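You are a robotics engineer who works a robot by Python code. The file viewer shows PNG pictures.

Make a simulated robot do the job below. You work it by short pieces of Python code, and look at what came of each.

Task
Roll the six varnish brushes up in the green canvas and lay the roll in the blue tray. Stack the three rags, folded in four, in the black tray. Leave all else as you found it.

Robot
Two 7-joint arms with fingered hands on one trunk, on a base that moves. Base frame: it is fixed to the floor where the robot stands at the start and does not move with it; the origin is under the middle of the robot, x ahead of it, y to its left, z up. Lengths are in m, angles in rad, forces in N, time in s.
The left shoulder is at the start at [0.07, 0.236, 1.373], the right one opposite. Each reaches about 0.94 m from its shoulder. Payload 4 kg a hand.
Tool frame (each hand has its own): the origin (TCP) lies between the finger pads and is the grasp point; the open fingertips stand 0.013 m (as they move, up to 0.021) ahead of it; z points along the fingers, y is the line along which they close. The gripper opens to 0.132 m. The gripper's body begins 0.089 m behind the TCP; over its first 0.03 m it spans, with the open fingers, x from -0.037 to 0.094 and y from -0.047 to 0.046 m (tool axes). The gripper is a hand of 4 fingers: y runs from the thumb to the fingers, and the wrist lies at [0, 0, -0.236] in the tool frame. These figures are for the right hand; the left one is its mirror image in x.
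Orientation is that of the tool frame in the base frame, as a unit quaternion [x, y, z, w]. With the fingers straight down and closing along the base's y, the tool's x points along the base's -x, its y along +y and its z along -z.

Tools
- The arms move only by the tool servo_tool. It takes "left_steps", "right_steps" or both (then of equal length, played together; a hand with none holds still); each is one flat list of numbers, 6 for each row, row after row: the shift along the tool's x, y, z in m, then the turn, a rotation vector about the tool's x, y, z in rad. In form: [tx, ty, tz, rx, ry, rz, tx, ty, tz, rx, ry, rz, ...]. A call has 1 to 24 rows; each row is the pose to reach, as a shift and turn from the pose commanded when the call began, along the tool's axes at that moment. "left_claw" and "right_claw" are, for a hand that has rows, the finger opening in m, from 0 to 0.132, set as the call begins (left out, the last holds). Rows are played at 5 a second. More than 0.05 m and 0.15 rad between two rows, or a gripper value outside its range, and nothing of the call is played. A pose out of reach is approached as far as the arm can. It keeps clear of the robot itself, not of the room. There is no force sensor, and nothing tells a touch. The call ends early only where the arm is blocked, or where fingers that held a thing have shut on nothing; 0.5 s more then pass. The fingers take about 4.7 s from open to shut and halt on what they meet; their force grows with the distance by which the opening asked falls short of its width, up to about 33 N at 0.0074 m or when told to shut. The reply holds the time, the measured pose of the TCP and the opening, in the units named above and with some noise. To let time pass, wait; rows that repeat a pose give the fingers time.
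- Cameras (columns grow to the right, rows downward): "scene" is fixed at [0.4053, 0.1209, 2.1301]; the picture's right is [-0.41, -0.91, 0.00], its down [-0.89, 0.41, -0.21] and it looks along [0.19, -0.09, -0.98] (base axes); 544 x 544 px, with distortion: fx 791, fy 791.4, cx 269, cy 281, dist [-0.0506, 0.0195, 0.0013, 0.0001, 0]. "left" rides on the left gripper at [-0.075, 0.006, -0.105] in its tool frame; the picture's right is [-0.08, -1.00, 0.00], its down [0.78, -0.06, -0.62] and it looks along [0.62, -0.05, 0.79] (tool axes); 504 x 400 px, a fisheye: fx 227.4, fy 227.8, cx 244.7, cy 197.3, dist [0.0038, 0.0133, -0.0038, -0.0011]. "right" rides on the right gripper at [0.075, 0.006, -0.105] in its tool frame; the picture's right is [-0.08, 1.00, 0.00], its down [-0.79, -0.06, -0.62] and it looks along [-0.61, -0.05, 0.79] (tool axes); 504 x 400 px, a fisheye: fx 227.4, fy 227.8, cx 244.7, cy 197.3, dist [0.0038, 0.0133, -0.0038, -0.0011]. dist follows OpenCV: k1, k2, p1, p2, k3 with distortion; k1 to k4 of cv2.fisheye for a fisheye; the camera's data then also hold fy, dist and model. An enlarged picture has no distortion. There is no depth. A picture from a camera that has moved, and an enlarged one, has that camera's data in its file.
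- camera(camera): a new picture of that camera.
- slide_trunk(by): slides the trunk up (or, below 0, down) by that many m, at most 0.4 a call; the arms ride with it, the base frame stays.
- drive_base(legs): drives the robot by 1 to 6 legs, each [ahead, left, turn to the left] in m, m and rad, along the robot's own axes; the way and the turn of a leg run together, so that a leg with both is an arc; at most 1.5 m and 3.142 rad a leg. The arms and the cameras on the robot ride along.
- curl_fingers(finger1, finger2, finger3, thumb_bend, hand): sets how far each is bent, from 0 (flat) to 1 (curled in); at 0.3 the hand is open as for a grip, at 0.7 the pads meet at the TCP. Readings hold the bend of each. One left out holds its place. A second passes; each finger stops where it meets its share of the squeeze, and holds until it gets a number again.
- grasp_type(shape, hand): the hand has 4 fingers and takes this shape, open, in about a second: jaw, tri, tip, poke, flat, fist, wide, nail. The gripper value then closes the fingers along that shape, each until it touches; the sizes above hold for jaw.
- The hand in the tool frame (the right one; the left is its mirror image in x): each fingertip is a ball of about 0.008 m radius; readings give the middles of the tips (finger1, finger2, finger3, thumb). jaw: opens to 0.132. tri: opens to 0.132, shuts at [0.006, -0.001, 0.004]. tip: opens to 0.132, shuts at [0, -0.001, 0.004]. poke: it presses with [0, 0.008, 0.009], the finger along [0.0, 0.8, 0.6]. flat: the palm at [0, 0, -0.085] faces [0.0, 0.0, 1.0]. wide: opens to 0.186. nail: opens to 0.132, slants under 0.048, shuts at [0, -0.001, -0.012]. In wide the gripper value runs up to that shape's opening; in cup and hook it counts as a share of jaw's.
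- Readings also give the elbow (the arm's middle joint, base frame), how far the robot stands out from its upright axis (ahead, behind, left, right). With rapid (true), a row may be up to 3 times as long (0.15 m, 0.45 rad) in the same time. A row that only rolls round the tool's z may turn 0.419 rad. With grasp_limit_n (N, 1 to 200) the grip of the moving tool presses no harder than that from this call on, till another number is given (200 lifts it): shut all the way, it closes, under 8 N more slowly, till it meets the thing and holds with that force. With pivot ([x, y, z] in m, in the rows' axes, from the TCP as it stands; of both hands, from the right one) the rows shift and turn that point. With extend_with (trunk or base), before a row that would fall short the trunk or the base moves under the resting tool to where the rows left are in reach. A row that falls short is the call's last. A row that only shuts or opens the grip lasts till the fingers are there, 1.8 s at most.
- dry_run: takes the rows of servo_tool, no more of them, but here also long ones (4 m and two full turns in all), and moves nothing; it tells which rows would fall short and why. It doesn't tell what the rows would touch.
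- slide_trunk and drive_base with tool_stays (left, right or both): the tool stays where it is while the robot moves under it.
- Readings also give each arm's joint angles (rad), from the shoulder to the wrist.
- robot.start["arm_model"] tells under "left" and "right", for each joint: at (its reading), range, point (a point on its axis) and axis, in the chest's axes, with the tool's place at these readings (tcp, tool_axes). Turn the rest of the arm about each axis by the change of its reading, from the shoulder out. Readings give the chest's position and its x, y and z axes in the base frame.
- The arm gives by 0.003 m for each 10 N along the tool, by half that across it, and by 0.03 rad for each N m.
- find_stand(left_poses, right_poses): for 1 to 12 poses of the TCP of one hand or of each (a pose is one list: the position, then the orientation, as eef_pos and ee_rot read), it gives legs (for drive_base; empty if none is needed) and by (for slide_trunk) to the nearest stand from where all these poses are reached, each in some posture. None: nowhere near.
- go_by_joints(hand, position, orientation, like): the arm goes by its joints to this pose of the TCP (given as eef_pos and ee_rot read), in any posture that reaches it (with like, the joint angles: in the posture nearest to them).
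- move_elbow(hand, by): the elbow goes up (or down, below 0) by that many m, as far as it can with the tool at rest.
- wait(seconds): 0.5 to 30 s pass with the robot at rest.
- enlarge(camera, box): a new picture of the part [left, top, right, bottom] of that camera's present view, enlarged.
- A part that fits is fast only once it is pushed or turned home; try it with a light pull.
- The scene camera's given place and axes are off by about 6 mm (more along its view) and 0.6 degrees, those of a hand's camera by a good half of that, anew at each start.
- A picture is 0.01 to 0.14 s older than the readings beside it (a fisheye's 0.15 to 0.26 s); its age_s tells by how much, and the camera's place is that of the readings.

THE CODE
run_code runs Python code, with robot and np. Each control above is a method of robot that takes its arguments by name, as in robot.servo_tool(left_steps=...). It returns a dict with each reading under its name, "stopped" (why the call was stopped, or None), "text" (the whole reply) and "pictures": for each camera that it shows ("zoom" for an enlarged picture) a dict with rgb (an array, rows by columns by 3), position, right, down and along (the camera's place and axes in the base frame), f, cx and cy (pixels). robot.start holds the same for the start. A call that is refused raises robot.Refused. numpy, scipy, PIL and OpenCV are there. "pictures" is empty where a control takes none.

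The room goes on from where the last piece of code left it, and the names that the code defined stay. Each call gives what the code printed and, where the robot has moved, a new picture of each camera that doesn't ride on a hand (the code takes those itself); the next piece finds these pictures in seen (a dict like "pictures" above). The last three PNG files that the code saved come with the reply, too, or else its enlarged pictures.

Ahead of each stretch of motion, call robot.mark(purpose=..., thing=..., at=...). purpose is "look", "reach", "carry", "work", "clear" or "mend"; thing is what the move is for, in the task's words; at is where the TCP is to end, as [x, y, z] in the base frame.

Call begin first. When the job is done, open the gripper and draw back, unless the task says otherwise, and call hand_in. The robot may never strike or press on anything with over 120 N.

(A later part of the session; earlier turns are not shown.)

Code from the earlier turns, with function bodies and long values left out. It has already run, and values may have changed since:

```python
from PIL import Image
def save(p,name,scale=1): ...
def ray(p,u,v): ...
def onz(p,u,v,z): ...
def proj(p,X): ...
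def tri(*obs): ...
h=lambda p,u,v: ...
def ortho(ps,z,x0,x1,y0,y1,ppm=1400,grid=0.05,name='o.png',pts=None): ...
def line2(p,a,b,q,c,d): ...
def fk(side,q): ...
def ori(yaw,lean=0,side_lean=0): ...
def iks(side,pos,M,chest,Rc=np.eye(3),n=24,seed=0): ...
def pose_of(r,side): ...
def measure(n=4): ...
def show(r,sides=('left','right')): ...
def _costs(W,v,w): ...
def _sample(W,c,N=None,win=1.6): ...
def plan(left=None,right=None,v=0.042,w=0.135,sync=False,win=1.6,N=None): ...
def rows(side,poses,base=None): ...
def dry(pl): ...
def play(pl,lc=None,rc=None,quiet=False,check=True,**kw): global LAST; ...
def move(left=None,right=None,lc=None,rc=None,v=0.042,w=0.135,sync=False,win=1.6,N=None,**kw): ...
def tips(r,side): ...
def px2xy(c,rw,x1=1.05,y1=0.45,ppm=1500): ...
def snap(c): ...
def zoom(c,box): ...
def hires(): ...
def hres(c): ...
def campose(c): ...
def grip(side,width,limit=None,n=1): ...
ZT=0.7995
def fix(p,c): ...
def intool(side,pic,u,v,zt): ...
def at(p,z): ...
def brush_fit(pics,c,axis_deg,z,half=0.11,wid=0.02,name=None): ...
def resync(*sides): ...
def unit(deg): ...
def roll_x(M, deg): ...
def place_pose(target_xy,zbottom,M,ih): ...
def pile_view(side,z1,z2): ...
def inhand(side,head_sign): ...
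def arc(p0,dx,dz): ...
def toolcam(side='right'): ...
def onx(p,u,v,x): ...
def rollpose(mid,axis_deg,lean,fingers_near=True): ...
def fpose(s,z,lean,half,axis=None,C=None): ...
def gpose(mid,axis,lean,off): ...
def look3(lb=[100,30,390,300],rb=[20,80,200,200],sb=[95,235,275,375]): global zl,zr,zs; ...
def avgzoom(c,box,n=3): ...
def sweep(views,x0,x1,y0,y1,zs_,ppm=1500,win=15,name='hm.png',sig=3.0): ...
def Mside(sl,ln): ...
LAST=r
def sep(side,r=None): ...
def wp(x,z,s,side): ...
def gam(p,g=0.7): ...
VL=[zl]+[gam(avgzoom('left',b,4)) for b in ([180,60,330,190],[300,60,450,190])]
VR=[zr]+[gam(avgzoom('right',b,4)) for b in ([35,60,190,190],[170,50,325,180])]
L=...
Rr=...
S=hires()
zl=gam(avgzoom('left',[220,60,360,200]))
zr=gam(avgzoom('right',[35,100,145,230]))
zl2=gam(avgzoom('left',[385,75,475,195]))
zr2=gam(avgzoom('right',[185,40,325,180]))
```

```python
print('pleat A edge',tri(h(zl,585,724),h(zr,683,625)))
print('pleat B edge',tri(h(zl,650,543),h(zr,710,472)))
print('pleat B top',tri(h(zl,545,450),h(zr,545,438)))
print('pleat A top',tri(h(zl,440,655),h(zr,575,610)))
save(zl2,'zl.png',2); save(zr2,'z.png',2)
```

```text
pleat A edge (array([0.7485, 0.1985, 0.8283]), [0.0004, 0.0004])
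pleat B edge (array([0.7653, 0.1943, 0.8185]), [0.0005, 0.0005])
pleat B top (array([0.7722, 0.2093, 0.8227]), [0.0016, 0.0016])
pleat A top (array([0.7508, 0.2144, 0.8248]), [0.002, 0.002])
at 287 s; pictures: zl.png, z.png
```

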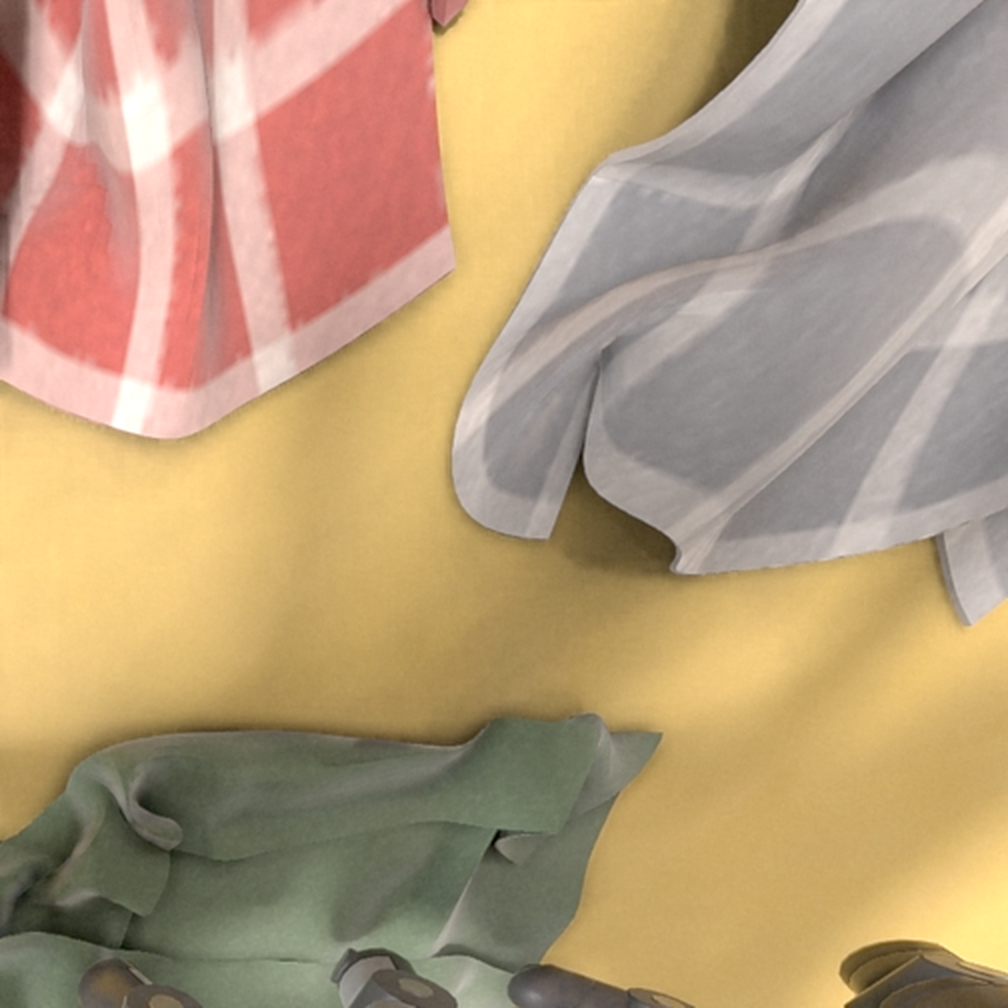

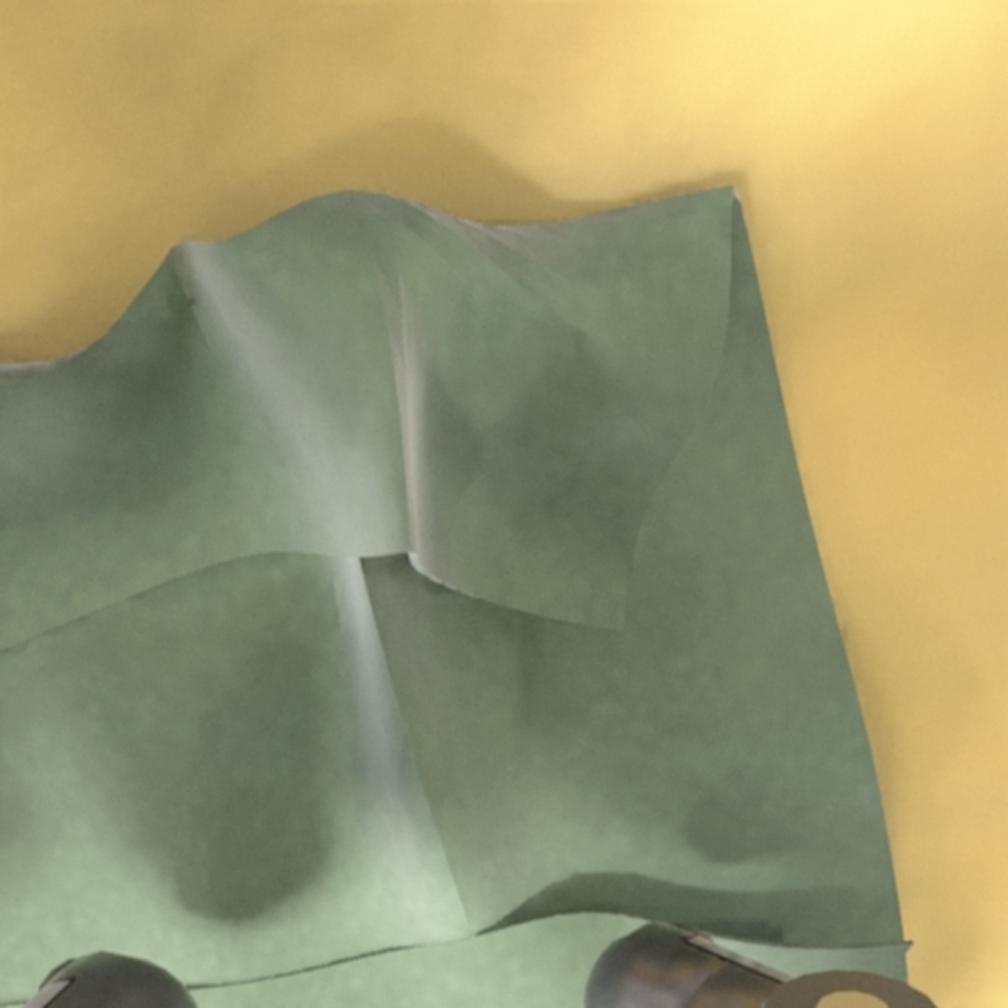

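```python
print('bottom ridge at hem edge',tri(h(zl2,497,829),h(zr2,360,558)))
print('top crest',tri(h(zl2,557,833),h(zr2,410,553)))
print('corner',onz(zr2,623/2,630/2,0.806))
print('fold end',tri(h(zl2,661,733),h(zr2,734,186)))
z3=gam(avgzoom('left',[405,110,455,160],5)); save(z3,'zl.png',2)
S=hires(); ortho([gam(p) for p in S],ZT+0.02,0.70,0.86,0.02,0.30,ppm=3500,grid=0.02,name='o.png');
```

```text
bottom ridge at hem edge (array([0.7849, 0.0996, 0.814 ]), [0.0002, 0.0002])
top crest (array([0.7872, 0.0944, 0.8253]), [0.0002, 0.0002])
corner [0.7758 0.072  0.806 ]
fold end (array([0.8145, 0.0649, 0.8062]), [0.0001, 0.0001])
at 287 s; pictures: zl.png, o.png
```

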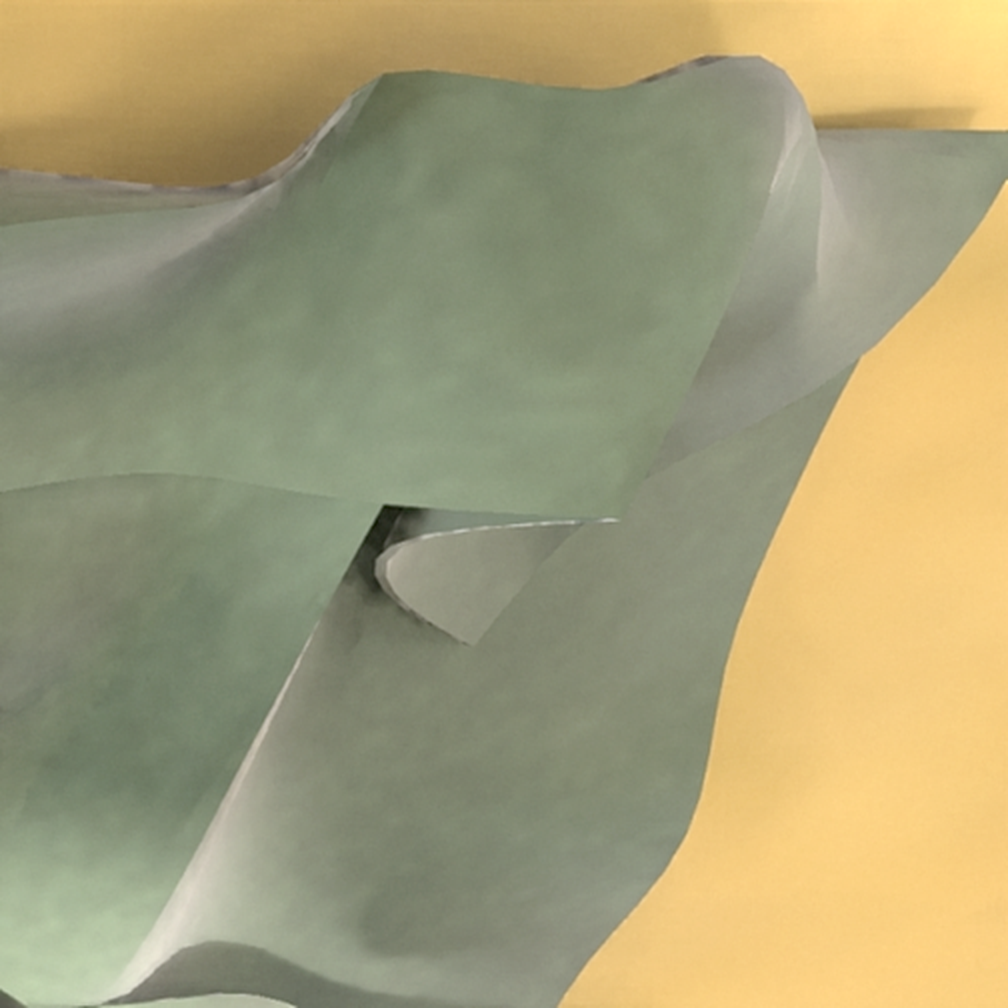

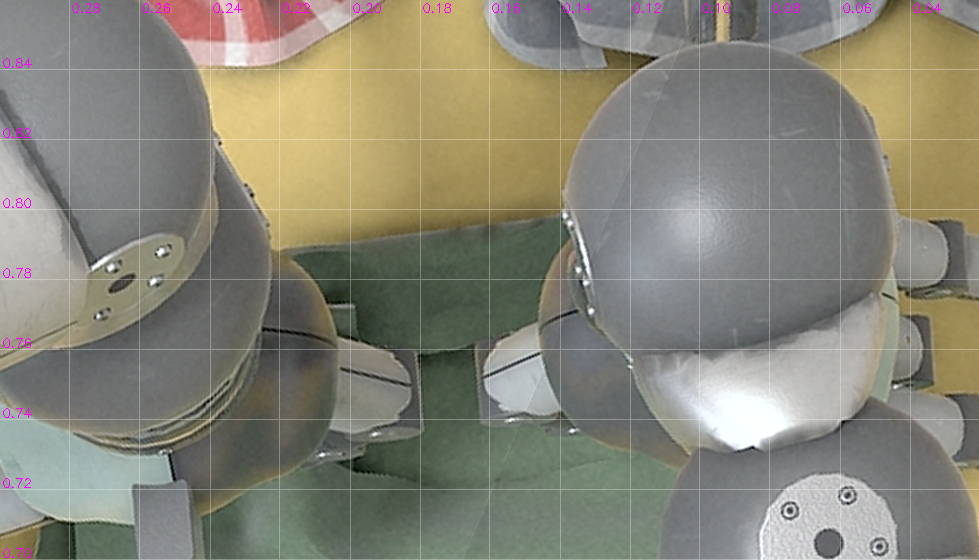

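```python
robot.mark(purpose='reach',thing='green canvas: far corners',at=[0.750,0.206,0.826])
ML=ori(170,-6,15); MR=ori(-86,5)
pL=np.array([0.7505,0.2075,0.8258]); pR=np.array([0.7915,0.0965,0.8255])
L=[([0.732,0.238,0.866],ori(105,3,2),0.014),([0.748,0.222,0.868],ori(160,-4,12)),(pL+[0,0.002,0.024],ML,0.012)]
Rr=[([0.750,0.096,0.856],None,0.014),(pR+[-0.004,0,0.032],MR),(pR+[0,0,0.024],MR,0.012)]
pl=plan(L,Rr,sync=True); t=dry(pl); print(len(pl['left']),t)
pl2=plan(L+[(pL,None)],Rr+[(pR,None)],sync=True); print(dry(pl2))
```

```text
13 every row is in reach
left fingertips at the last pose, as now bent (base frame): [[0.655, 0.253, 0.857], [0.723, 0.213, 0.846], [0.65, 0.209, 0.868], [0.78, 0.203, 0.846]]
right fingertips at the last pose, as now bent (base frame): [[0.821, -0.002, 0.86], [0.795, 0.068, 0.844], [0.775, -0.007, 0.858], [0.79, 0.124, 0.845]]
every row is in reach
left fingertips at the last pose, as now bent (base frame): [[0.656, 0.251, 0.833], [0.723, 0.211, 0.822], [0.65, 0.207, 0.844], [0.78, 0.201, 0.822]]
right fingertips at the last pose, as now bent (base frame): [[0.821, -0.002, 0.836], [0.795, 0.068, 0.82], [0.775, -0.007, 0.834], [0.791, 0.124, 0.821]]
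at 287 s; pictures: scene
```

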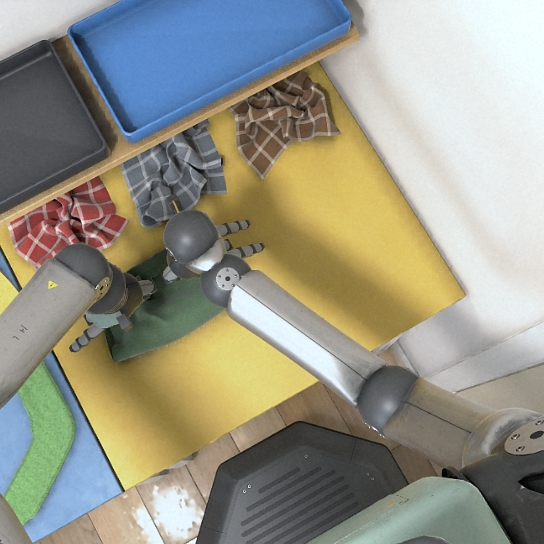

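```python
ML=ori(170,-13,13)
L=[([0.732,0.238,0.866],ori(105,3,2),0.014),([0.748,0.222,0.868],ori(160,-9,11)),(pL+[0,0.002,0.022],ML,0.012)]
Rr=[([0.750,0.096,0.856],None,0.014),(pR+[-0.004,0,0.032],MR),(pR+[0,0,0.020],MR,0.012)]
t=dry(plan(L+[(pL,None)],Rr+[(pR,None)],sync=True)); print(t)
if 'every row is in reach' in t:
    r=move(L,Rr,lc=0.016,rc=0.024,sync=True)
    print(tips(r,'left').round(4)); print(tips(r,'right').round(4))
    zl=gam(avgzoom('left',[170,100,350,280])); zr=gam(avgzoom('right',[160,90,340,270])); save(zl,'zl.png',2); save(zr,'z.png',2)
    zs=gam(zoom('scene',[70,200,290,420])); save(zs,'s.png',2)
```

```text
every row is in reach
left fingertips at the last pose, as now bent (base frame): [[0.659, 0.254, 0.846], [0.723, 0.212, 0.825], [0.653, 0.209, 0.856], [0.779, 0.2, 0.818]]
right fingertips at the last pose, as now bent (base frame): [[0.821, -0.002, 0.836], [0.795, 0.068, 0.82], [0.775, -0.007, 0.834], [0.791, 0.124, 0.821]]
t 289.7 stopped None
  left [0.7517, 0.2093, 0.8486] err mm [ 1.2 -0.2  0.8] rot 0.006 w 0.0154 elbow [0.5601, 0.3651, 1.2559] q [1.251, 0.065, -1.747, 0.62, -1.264, 0.276, -1.272]
  right [0.7914, 0.0957, 0.8451] err mm [-0.1 -0.8 -0.4] rot 0.001 w 0.023 elbow [0.438, -0.049, 1.0769] q [0.456, -0.138, -0.36, 1.201, 0.227, -1.59, 1.733]
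[[0.6586 0.2562 0.8693]
 [0.7361 0.2114 0.8458]
 [0.652  0.2118 0.8792]
 [0.7674 0.2045 0.8425]]
[[ 0.8201 -0.006   0.8588]
 [ 0.7937  0.077   0.8403]
 [ 0.7743 -0.0086  0.8546]
 [ 0.7903  0.1169  0.8425]]
at 290 s; pictures: scene, zl.png, z.png, s.png
```

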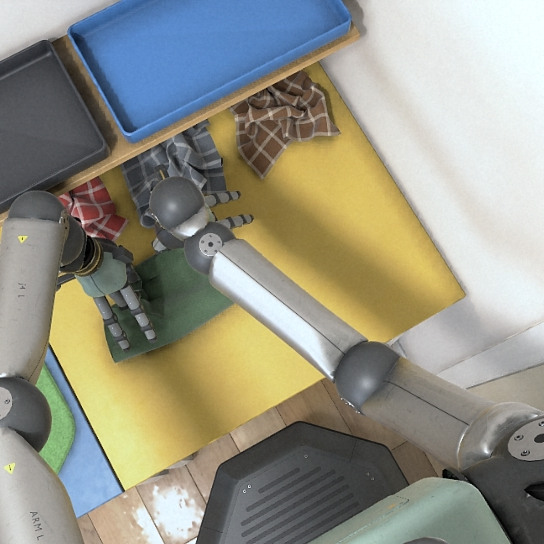

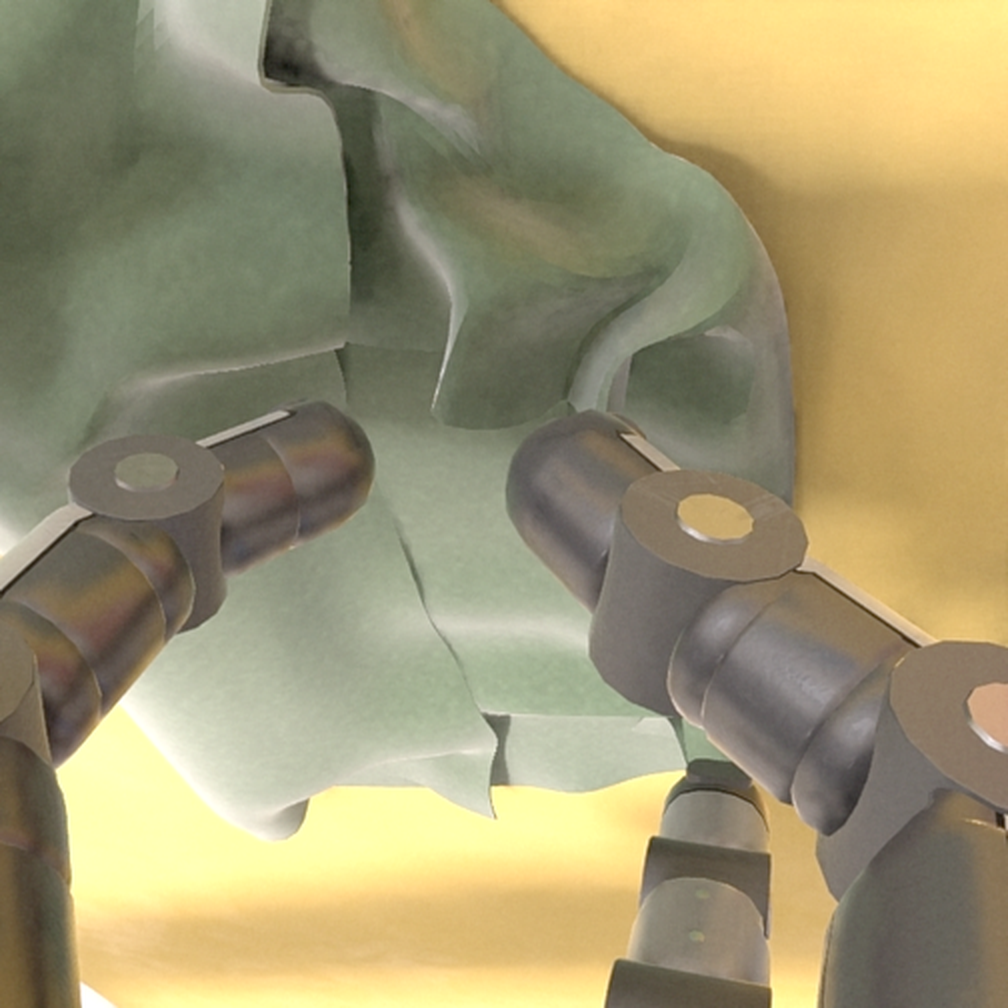

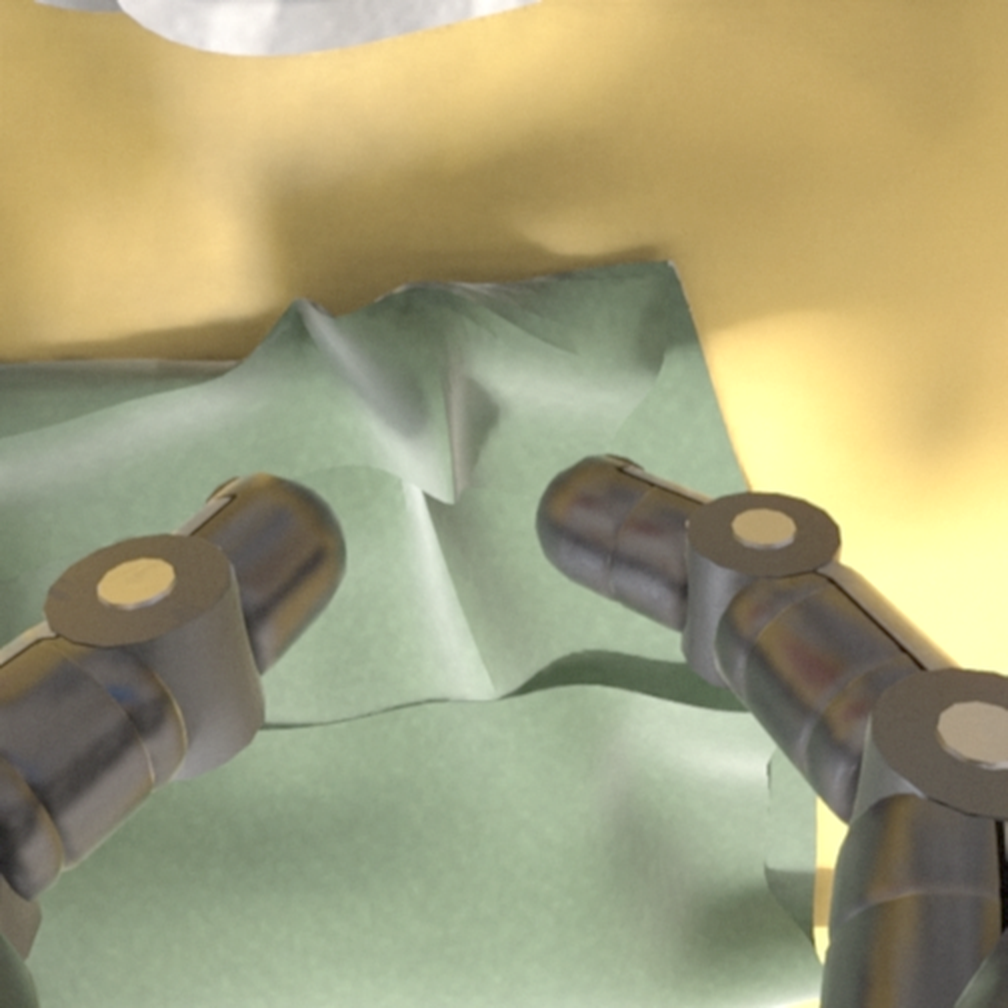

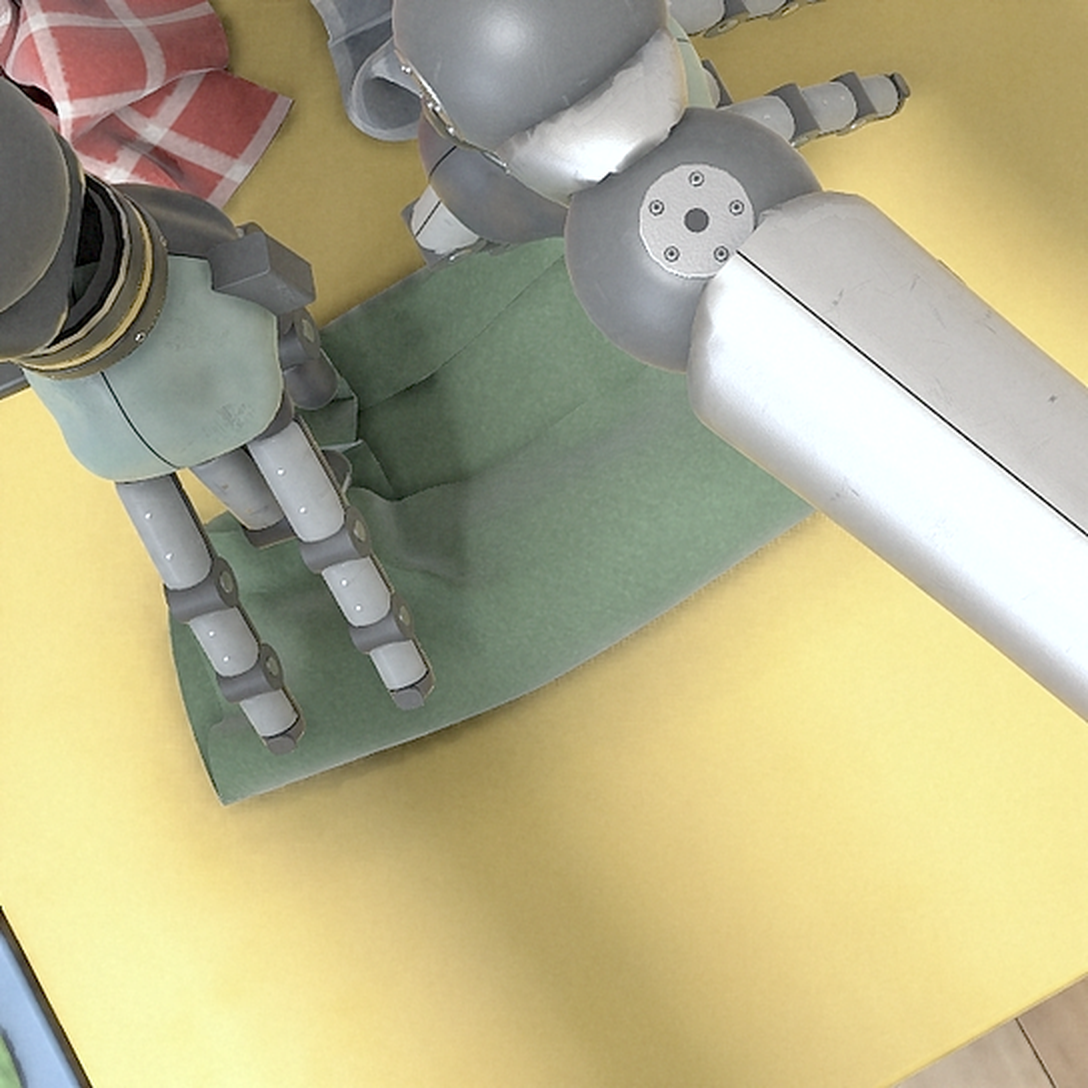

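```python
s0=snap('scene')
zs=zoom('scene',[0,150,130,280]); save(zs,'s.png',2)
print('fin A edge',onz(zl,433/2,412/2,0.828),'fin A inner',onz(zl,458/2,310/2,0.825))
print('right crest',onz(zr,456/2,503/2,0.8253))
```

```text
fin A edge [0.7487 0.2024 0.828 ] fin A inner [0.7533 0.2175 0.825 ]
right crest [0.7879 0.0938 0.8253]
at 290 s; pictures: s.png
```

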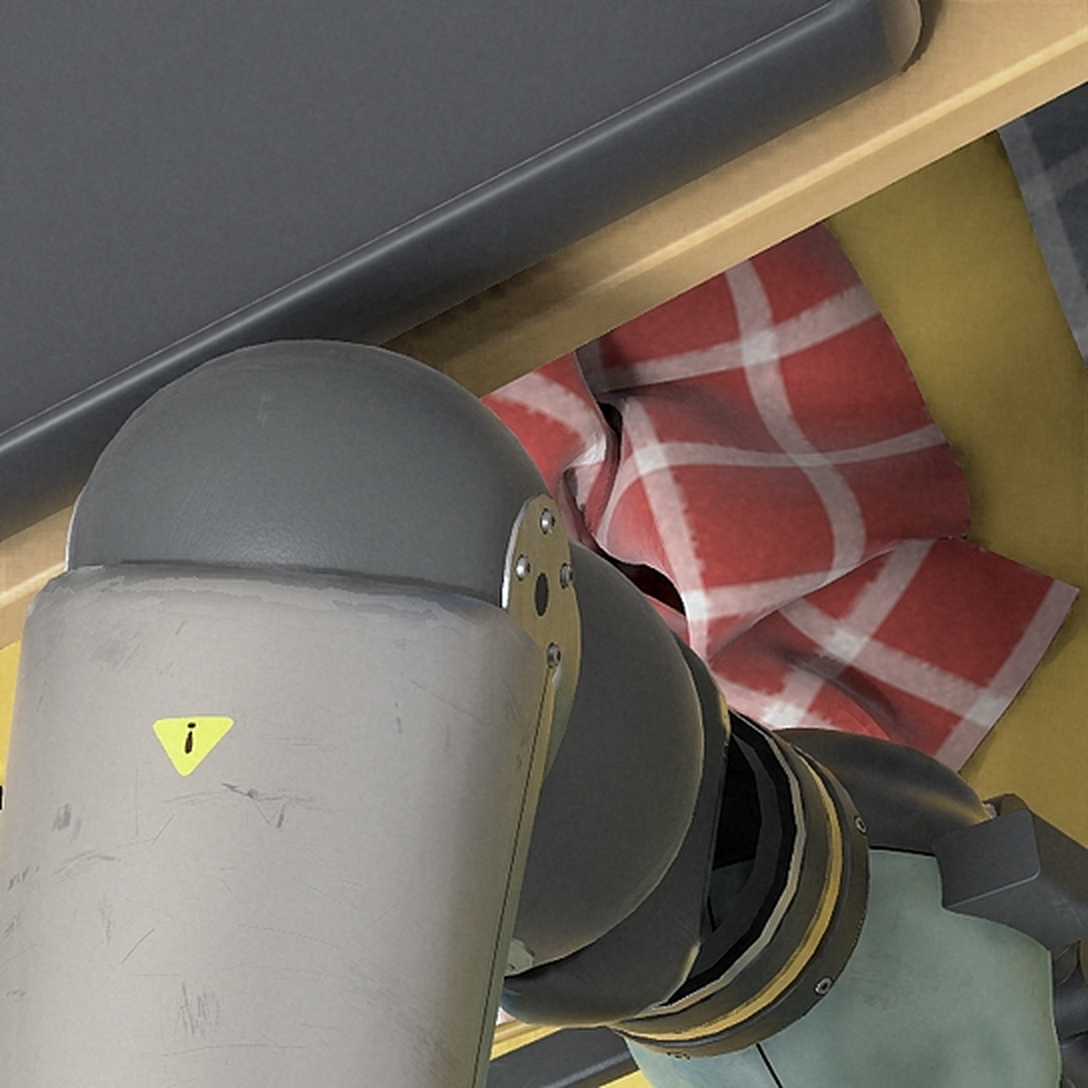

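```python
def jpts(side,r=None,q=None):
    r=r or LAST; C=np.array(r['chest position']); A=np.array(r['chest axes']).T
    t,M,P=fk(side,q if q is not None else r[side+'_joint angles']); return C+P@A.T, C+A@t
P,t=jpts('left'); print(P.round(3),t.round(3))
for z in (1.12,1.14,1.16):
    c=onz(zs,310/2,575/2,z); e=onz(zs,215/2,362/2,z); print(z,c.round(3),e.round(3),np.linalg.norm(c-e).round(3))
print('shelf edge top',onz(zs,700/2,238/2,1.10).round(3),onz(zs,20/2,590/2,1.10).round(3))
print('tray rim',onz(zs,500/2,185/2,1.13).round(3),onz(zs,20/2,440/2,1.13).round(3))
```

```text
[[0.237 0.276 1.371]
 [0.231 0.349 1.371]
 [0.329 0.363 1.339]
 [0.56  0.365 1.256]
 [0.803 0.264 1.154]
 [0.797 0.265 1.075]
 [0.786 0.252 1.023]] [0.749 0.209 0.851]
1.12 [0.819 0.276 1.12 ] [0.859 0.277 1.12 ] 0.04
1.14 [0.811 0.273 1.14 ] [0.851 0.274 1.14 ] 0.039
1.16 [0.803 0.27  1.16 ] [0.842 0.271 1.16 ] 0.039
shelf edge top [0.855 0.199 1.1  ] [0.845 0.324 1.1  ]
tray rim [0.864 0.223 1.13 ] [0.856 0.309 1.13 ]
at 290 s; pictures: none, as the robot has not moved
```

```python
ML=ori(161,-10.5,12); pL=np.array([0.7505,0.2105,0.8252]); pR=np.array([0.7925,0.097,0.8255])
r=move([(pL+[0,0,0.010],ML,0.008),(pL,None,0.007)],[(pR+[0,0,0.009],None,0.008),(pR,None,0.007)],win=1.0,sync=True)
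r=move([(pL,None,None,4)],[(pR,None,None,4)],lc=0,rc=0,win=1.0,grasp_limit_n=20)
print(sep('left'),sep('right')); print(tips(r,'left').round(4))
zl=gam(zoom('left',[170,100,350,280])); zr=gam(zoom('right',[160,90,340,270])); save(zl,'zl.png',1.6); save(zr,'z.png',1.6)
```

```text
t 291.9 stopped None
  left [0.7505, 0.2102, 0.8254] err mm [ 0.  -0.3  0.2] rot 0.004 w 0.0154 elbow [0.556, 0.3748, 1.2479] q [1.227, 0.093, -1.778, 0.688, -1.182, 0.237, -1.375]
  right [0.7932, 0.0962, 0.8252] err mm [ 0.7 -0.8 -0.3] rot 0.002 w 0.023 elbow [0.4381, -0.046, 1.077] q [0.457, -0.148, -0.349, 1.14, 0.225, -1.531, 1.728]
t 295.0 stopped None
  left [0.7507, 0.2101, 0.8254] err mm [ 0.2 -0.4  0.2] rot 0.004 w 0.0 elbow [0.5559, 0.3741, 1.248] q [1.227, 0.091, -1.778, 0.686, -1.182, 0.237, -1.375]
  right [0.7933, 0.0961, 0.8252] err mm [ 0.8 -0.9 -0.3] rot 0.002 w 0.0 elbow [0.4379, -0.045, 1.0771] q [0.457, -0.148, -0.349, 1.14, 0.225, -1.531, 1.728]
0.0167 0.0165
[[0.6853 0.2574 0.8222]
 [0.7429 0.2117 0.8189]
 [0.6623 0.2198 0.8387]
 [0.7584 0.2054 0.8196]]
at 295 s; pictures: scene, zl.png, z.png
```

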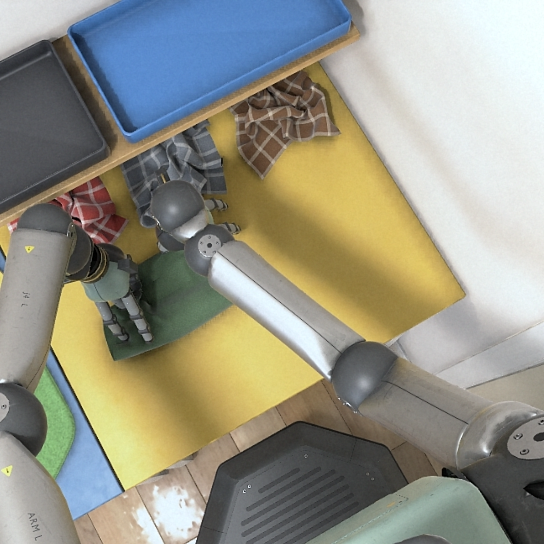

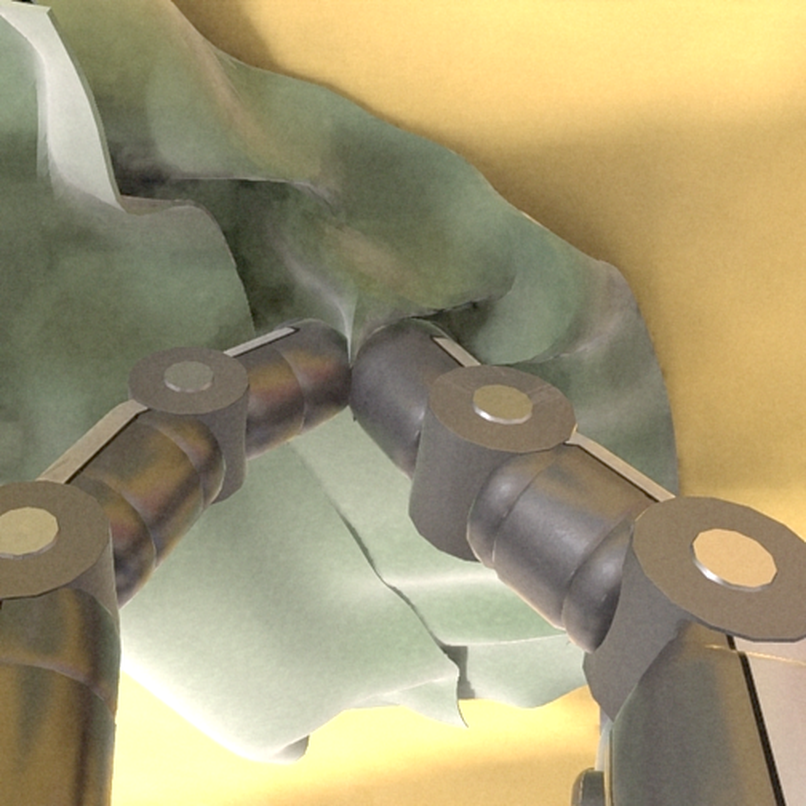

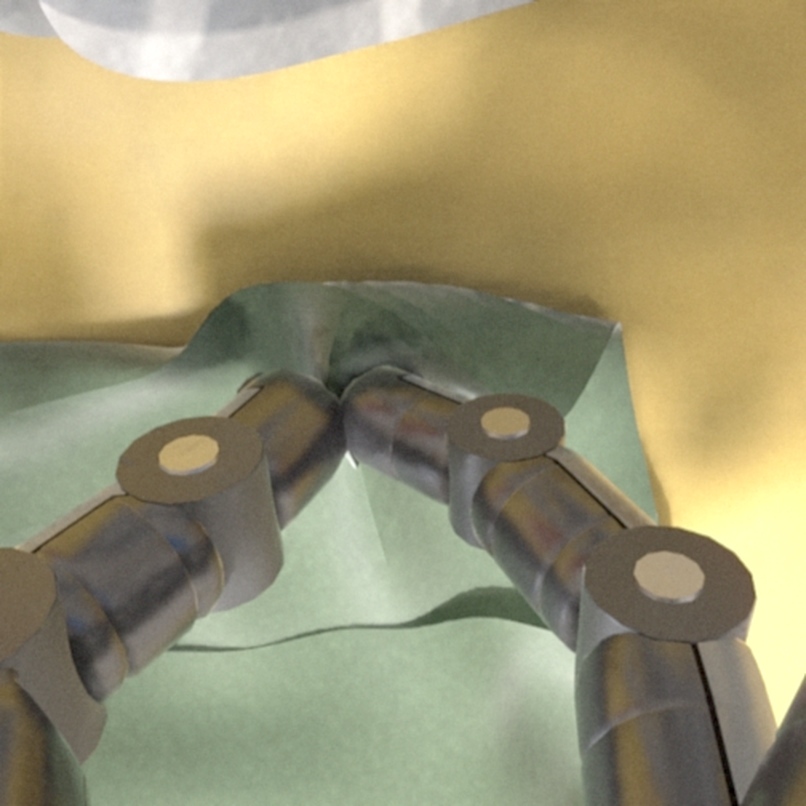

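```python
robot.mark(purpose='work',thing='green canvas: lift the far edge',at=[0.766,0.222,0.856])
r=move([([0.753,0.212,0.838],ori(158,-8,10),0.008),([0.766,0.222,0.856],ori(136,2,4),0.012)],[([0.793,0.096,0.838],None,0.008),([0.795,0.089,0.856],None,0.012)],win=1.2,sync=True)
print(sep('left'),sep('right'))
zs=gam(zoom('scene',[70,200,290,420])); save(zs,'s.png',2)
zl=gam(snap('left')); zr=gam(snap('right')); save(zl,'zl.png',2); save(zr,'z.png',2)
```

```text
t 297.7 stopped None
  left [0.7661, 0.2216, 0.8563] err mm [ 0.1 -0.4  0.3] rot 0.004 w 0.0 elbow [0.56, 0.422, 1.2819] q [1.333, 0.223, -1.843, 1.115, -1.098, -0.056, -1.504]
  right [0.7963, 0.0881, 0.8551] err mm [ 1.3 -0.9 -0.9] rot 0.002 w 0.0 elbow [0.4411, -0.0523, 1.0769] q [0.463, -0.129, -0.351, 1.225, 0.234, -1.616, 1.716]
0.016 0.0165
at 298 s; pictures: scene, s.png, zl.png, z.png
```

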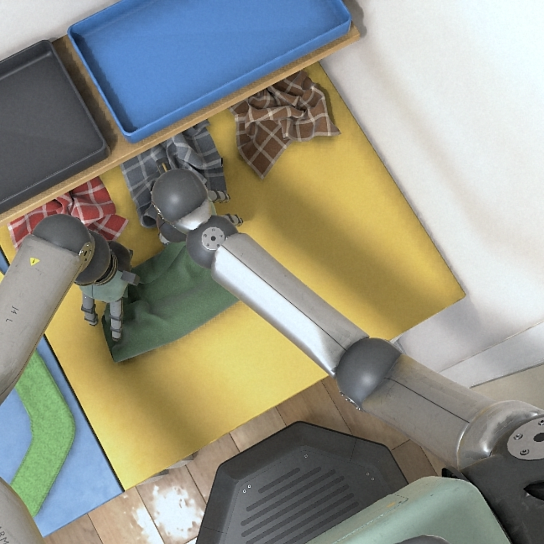

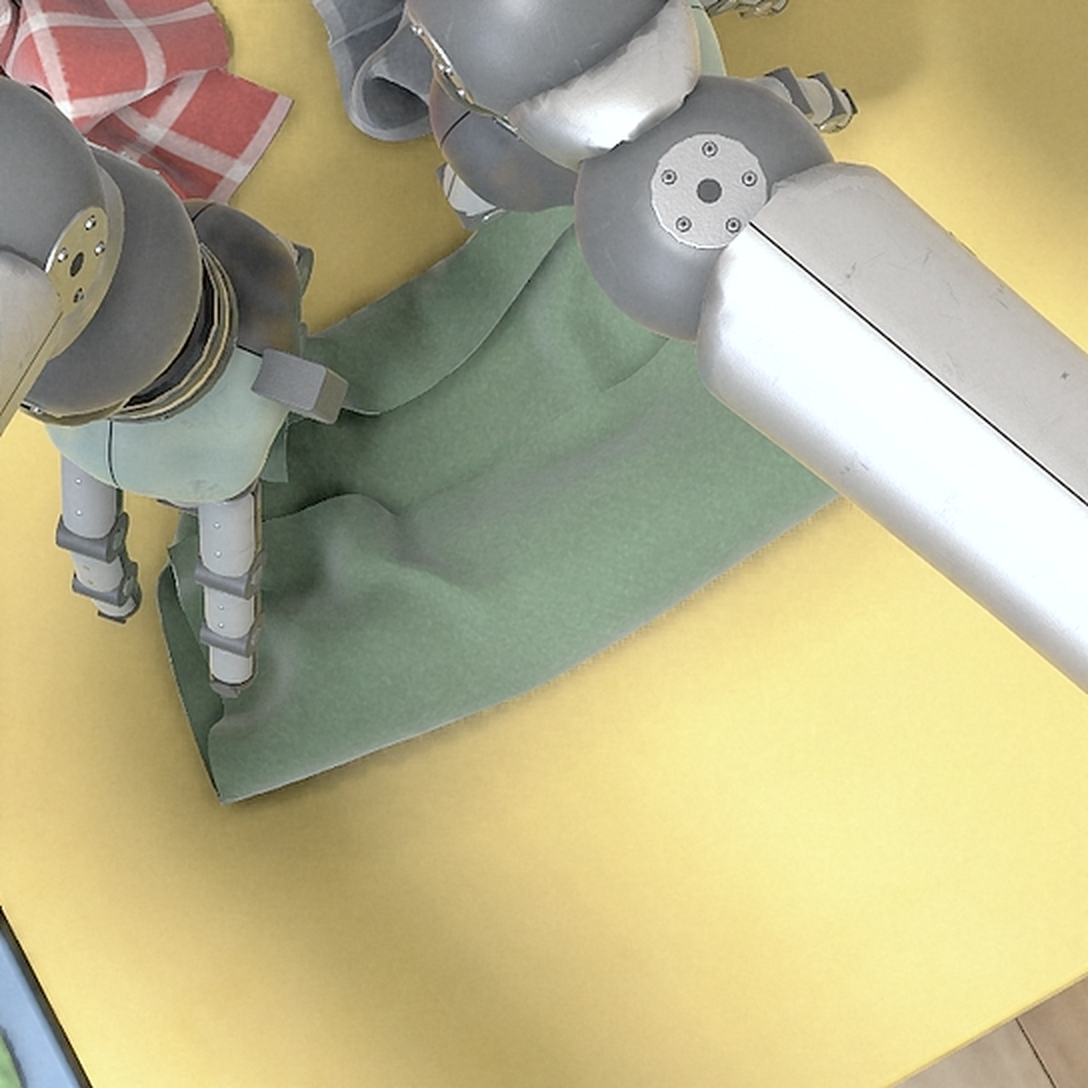

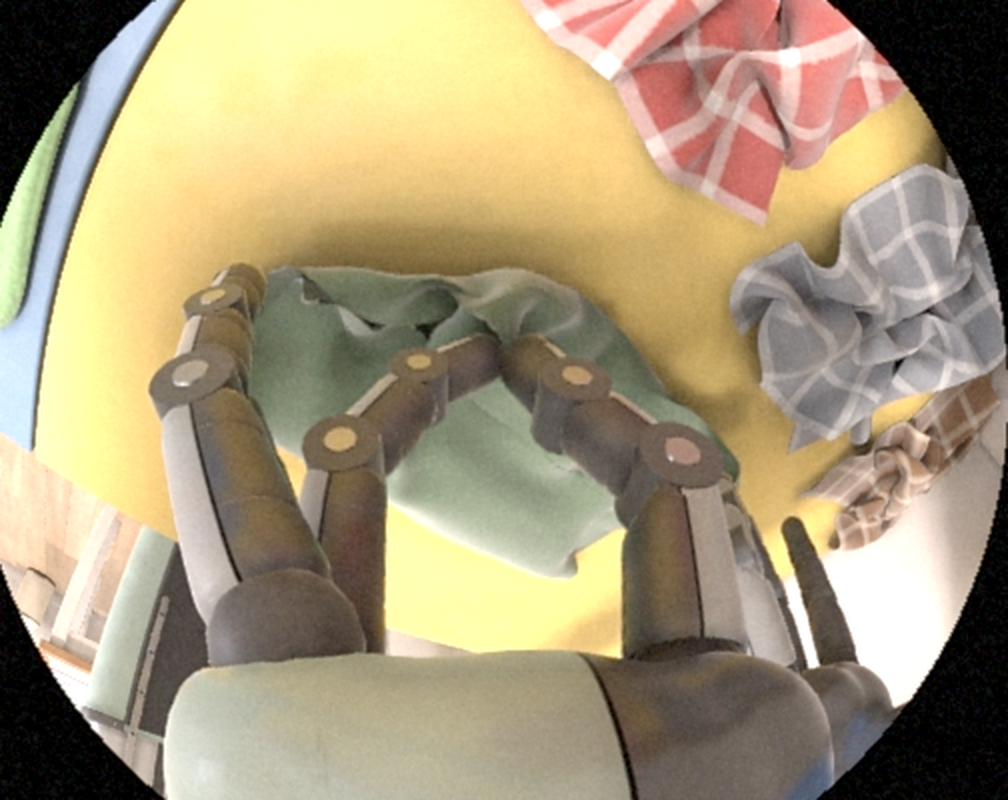

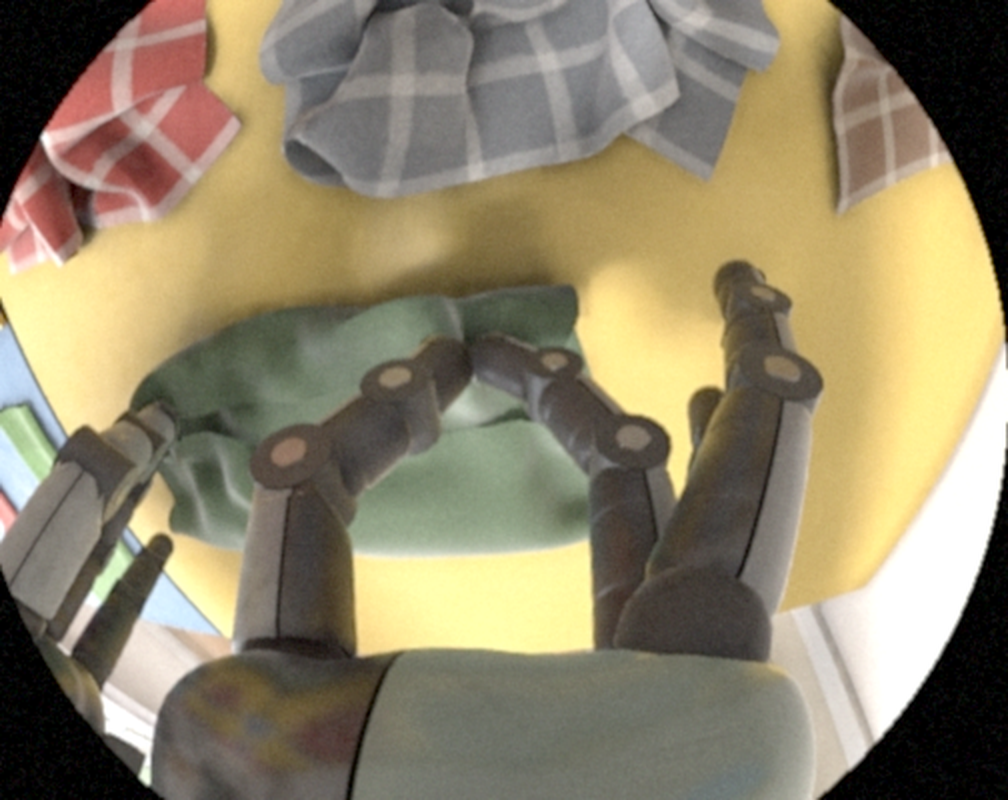

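```python
robot.mark(purpose='work',thing='green canvas: raise the far flap',at=[0.768,0.240,0.897])
r=move([([0.777,0.232,0.876],ori(112,5,0),0.014),([0.768,0.240,0.897],ori(96,6),0.014)],[([0.792,0.085,0.878],None,0.014),([0.777,0.082,0.899],ori(-86,6),0.014)],win=1.3,sync=True)
print(sep('left'),sep('right'))
S=hires(); ortho([gam(p) for p in S],ZT+0.02,0.58,0.86,-0.04,0.34,ppm=2500,grid=0.02,name='o.png');
zl=gam(snap('left')); zr=gam(snap('right')); save(zl,'zl.png',2); save(zr,'z.png',2)
```

```text
t 299.8 stopped None
  left [0.7679, 0.24, 0.8972] err mm [-0.1  0.   0.2] rot 0.006 w 0.0 elbow [0.5677, 0.433, 1.3331] q [1.497, 0.25, -1.997, 1.306, -1.073, -0.051, -2.026]
  right [0.7778, 0.0814, 0.8987] err mm [ 0.8 -0.6 -0.3] rot 0.003 w 0.0 elbow [0.4288, -0.0682, 1.068] q [0.419, -0.08, -0.4, 1.431, 0.257, -1.752, 1.724]
0.016 0.0165
at 300 s; pictures: scene, o.png, zl.png, z.png
```

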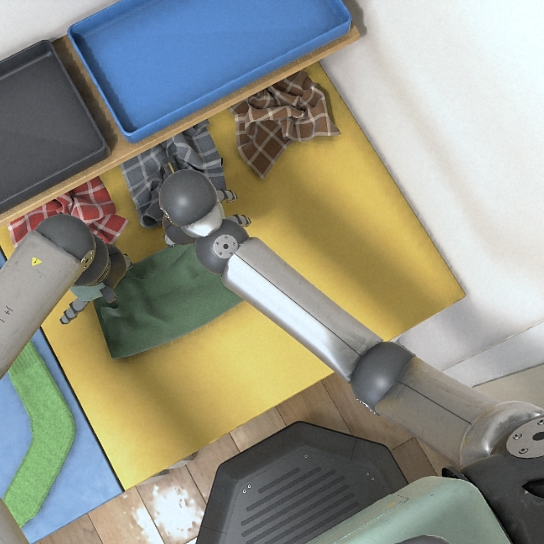

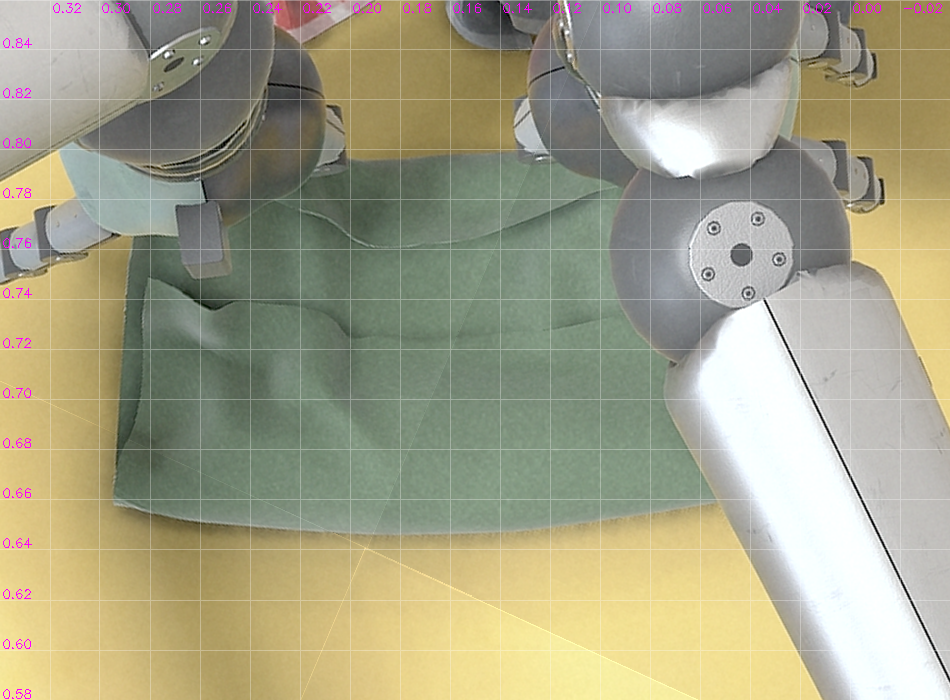

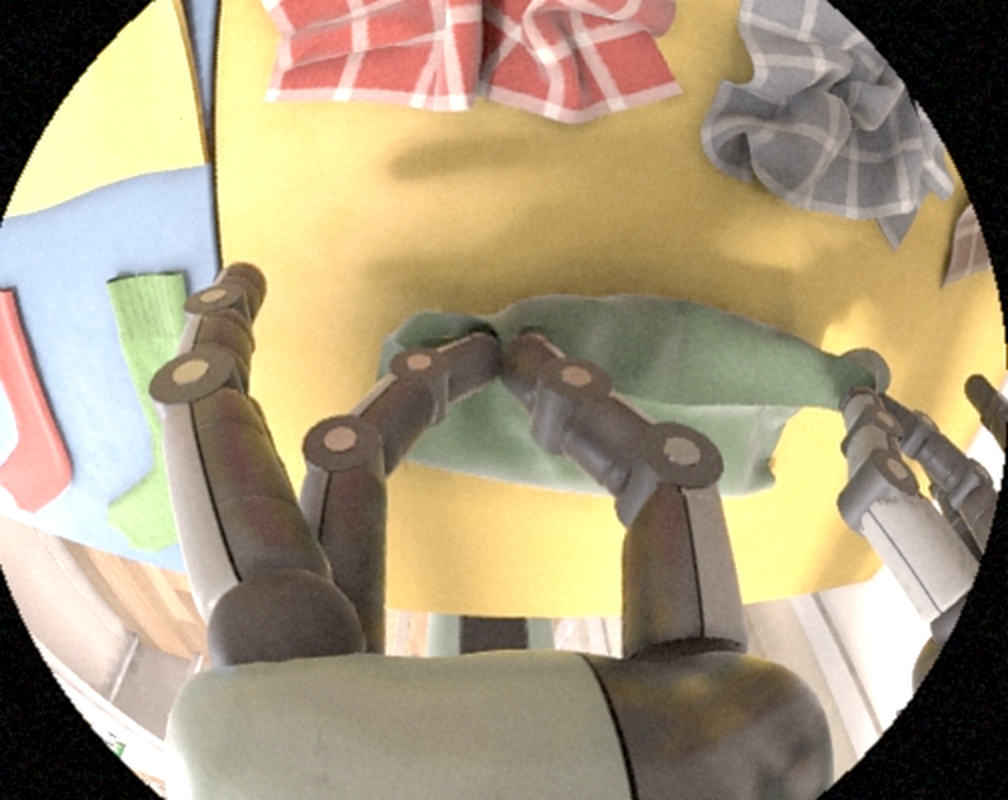

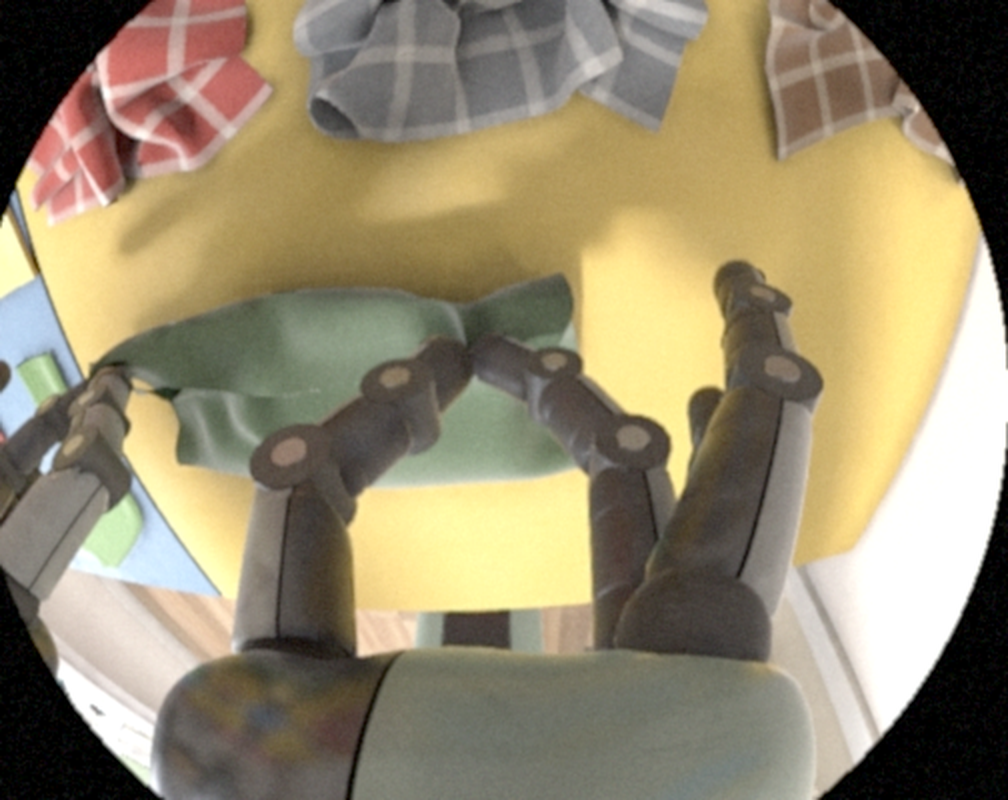

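```python
r=move([([0.760,0.246,0.916],None,0.010),([0.751,0.248,0.934],None,0.008)],[([0.769,0.077,0.918],None,0.010),([0.760,0.076,0.936],None,0.008)],win=1.2,sync=True)
print(sep('left'),sep('right'))
S=hires(); ortho([gam(p) for p in S],ZT+0.02,0.58,0.86,-0.04,0.34,ppm=2500,grid=0.02,name='o.png');
zl=gam(snap('left')); zr=gam(snap('right')); save(zl,'zl.png',2); save(zr,'z.png',2)
```

```text
t 301.8 stopped None
  left [0.7512, 0.2471, 0.934] err mm [ 0.2 -0.9  0. ] rot 0.006 w 0.0 elbow [0.5632, 0.4561, 1.3573] q [1.56, 0.321, -1.963, 1.456, -1.133, -0.065, -1.963]
  right [0.7607, 0.0746, 0.9349] err mm [ 0.7 -1.4 -1.1] rot 0.002 w 0.0 elbow [0.4228, -0.076, 1.0641] q [0.394, -0.061, -0.391, 1.574, 0.18, -1.868, 1.794]
0.016 0.0165
at 302 s; pictures: scene, o.png, zl.png, z.png
```

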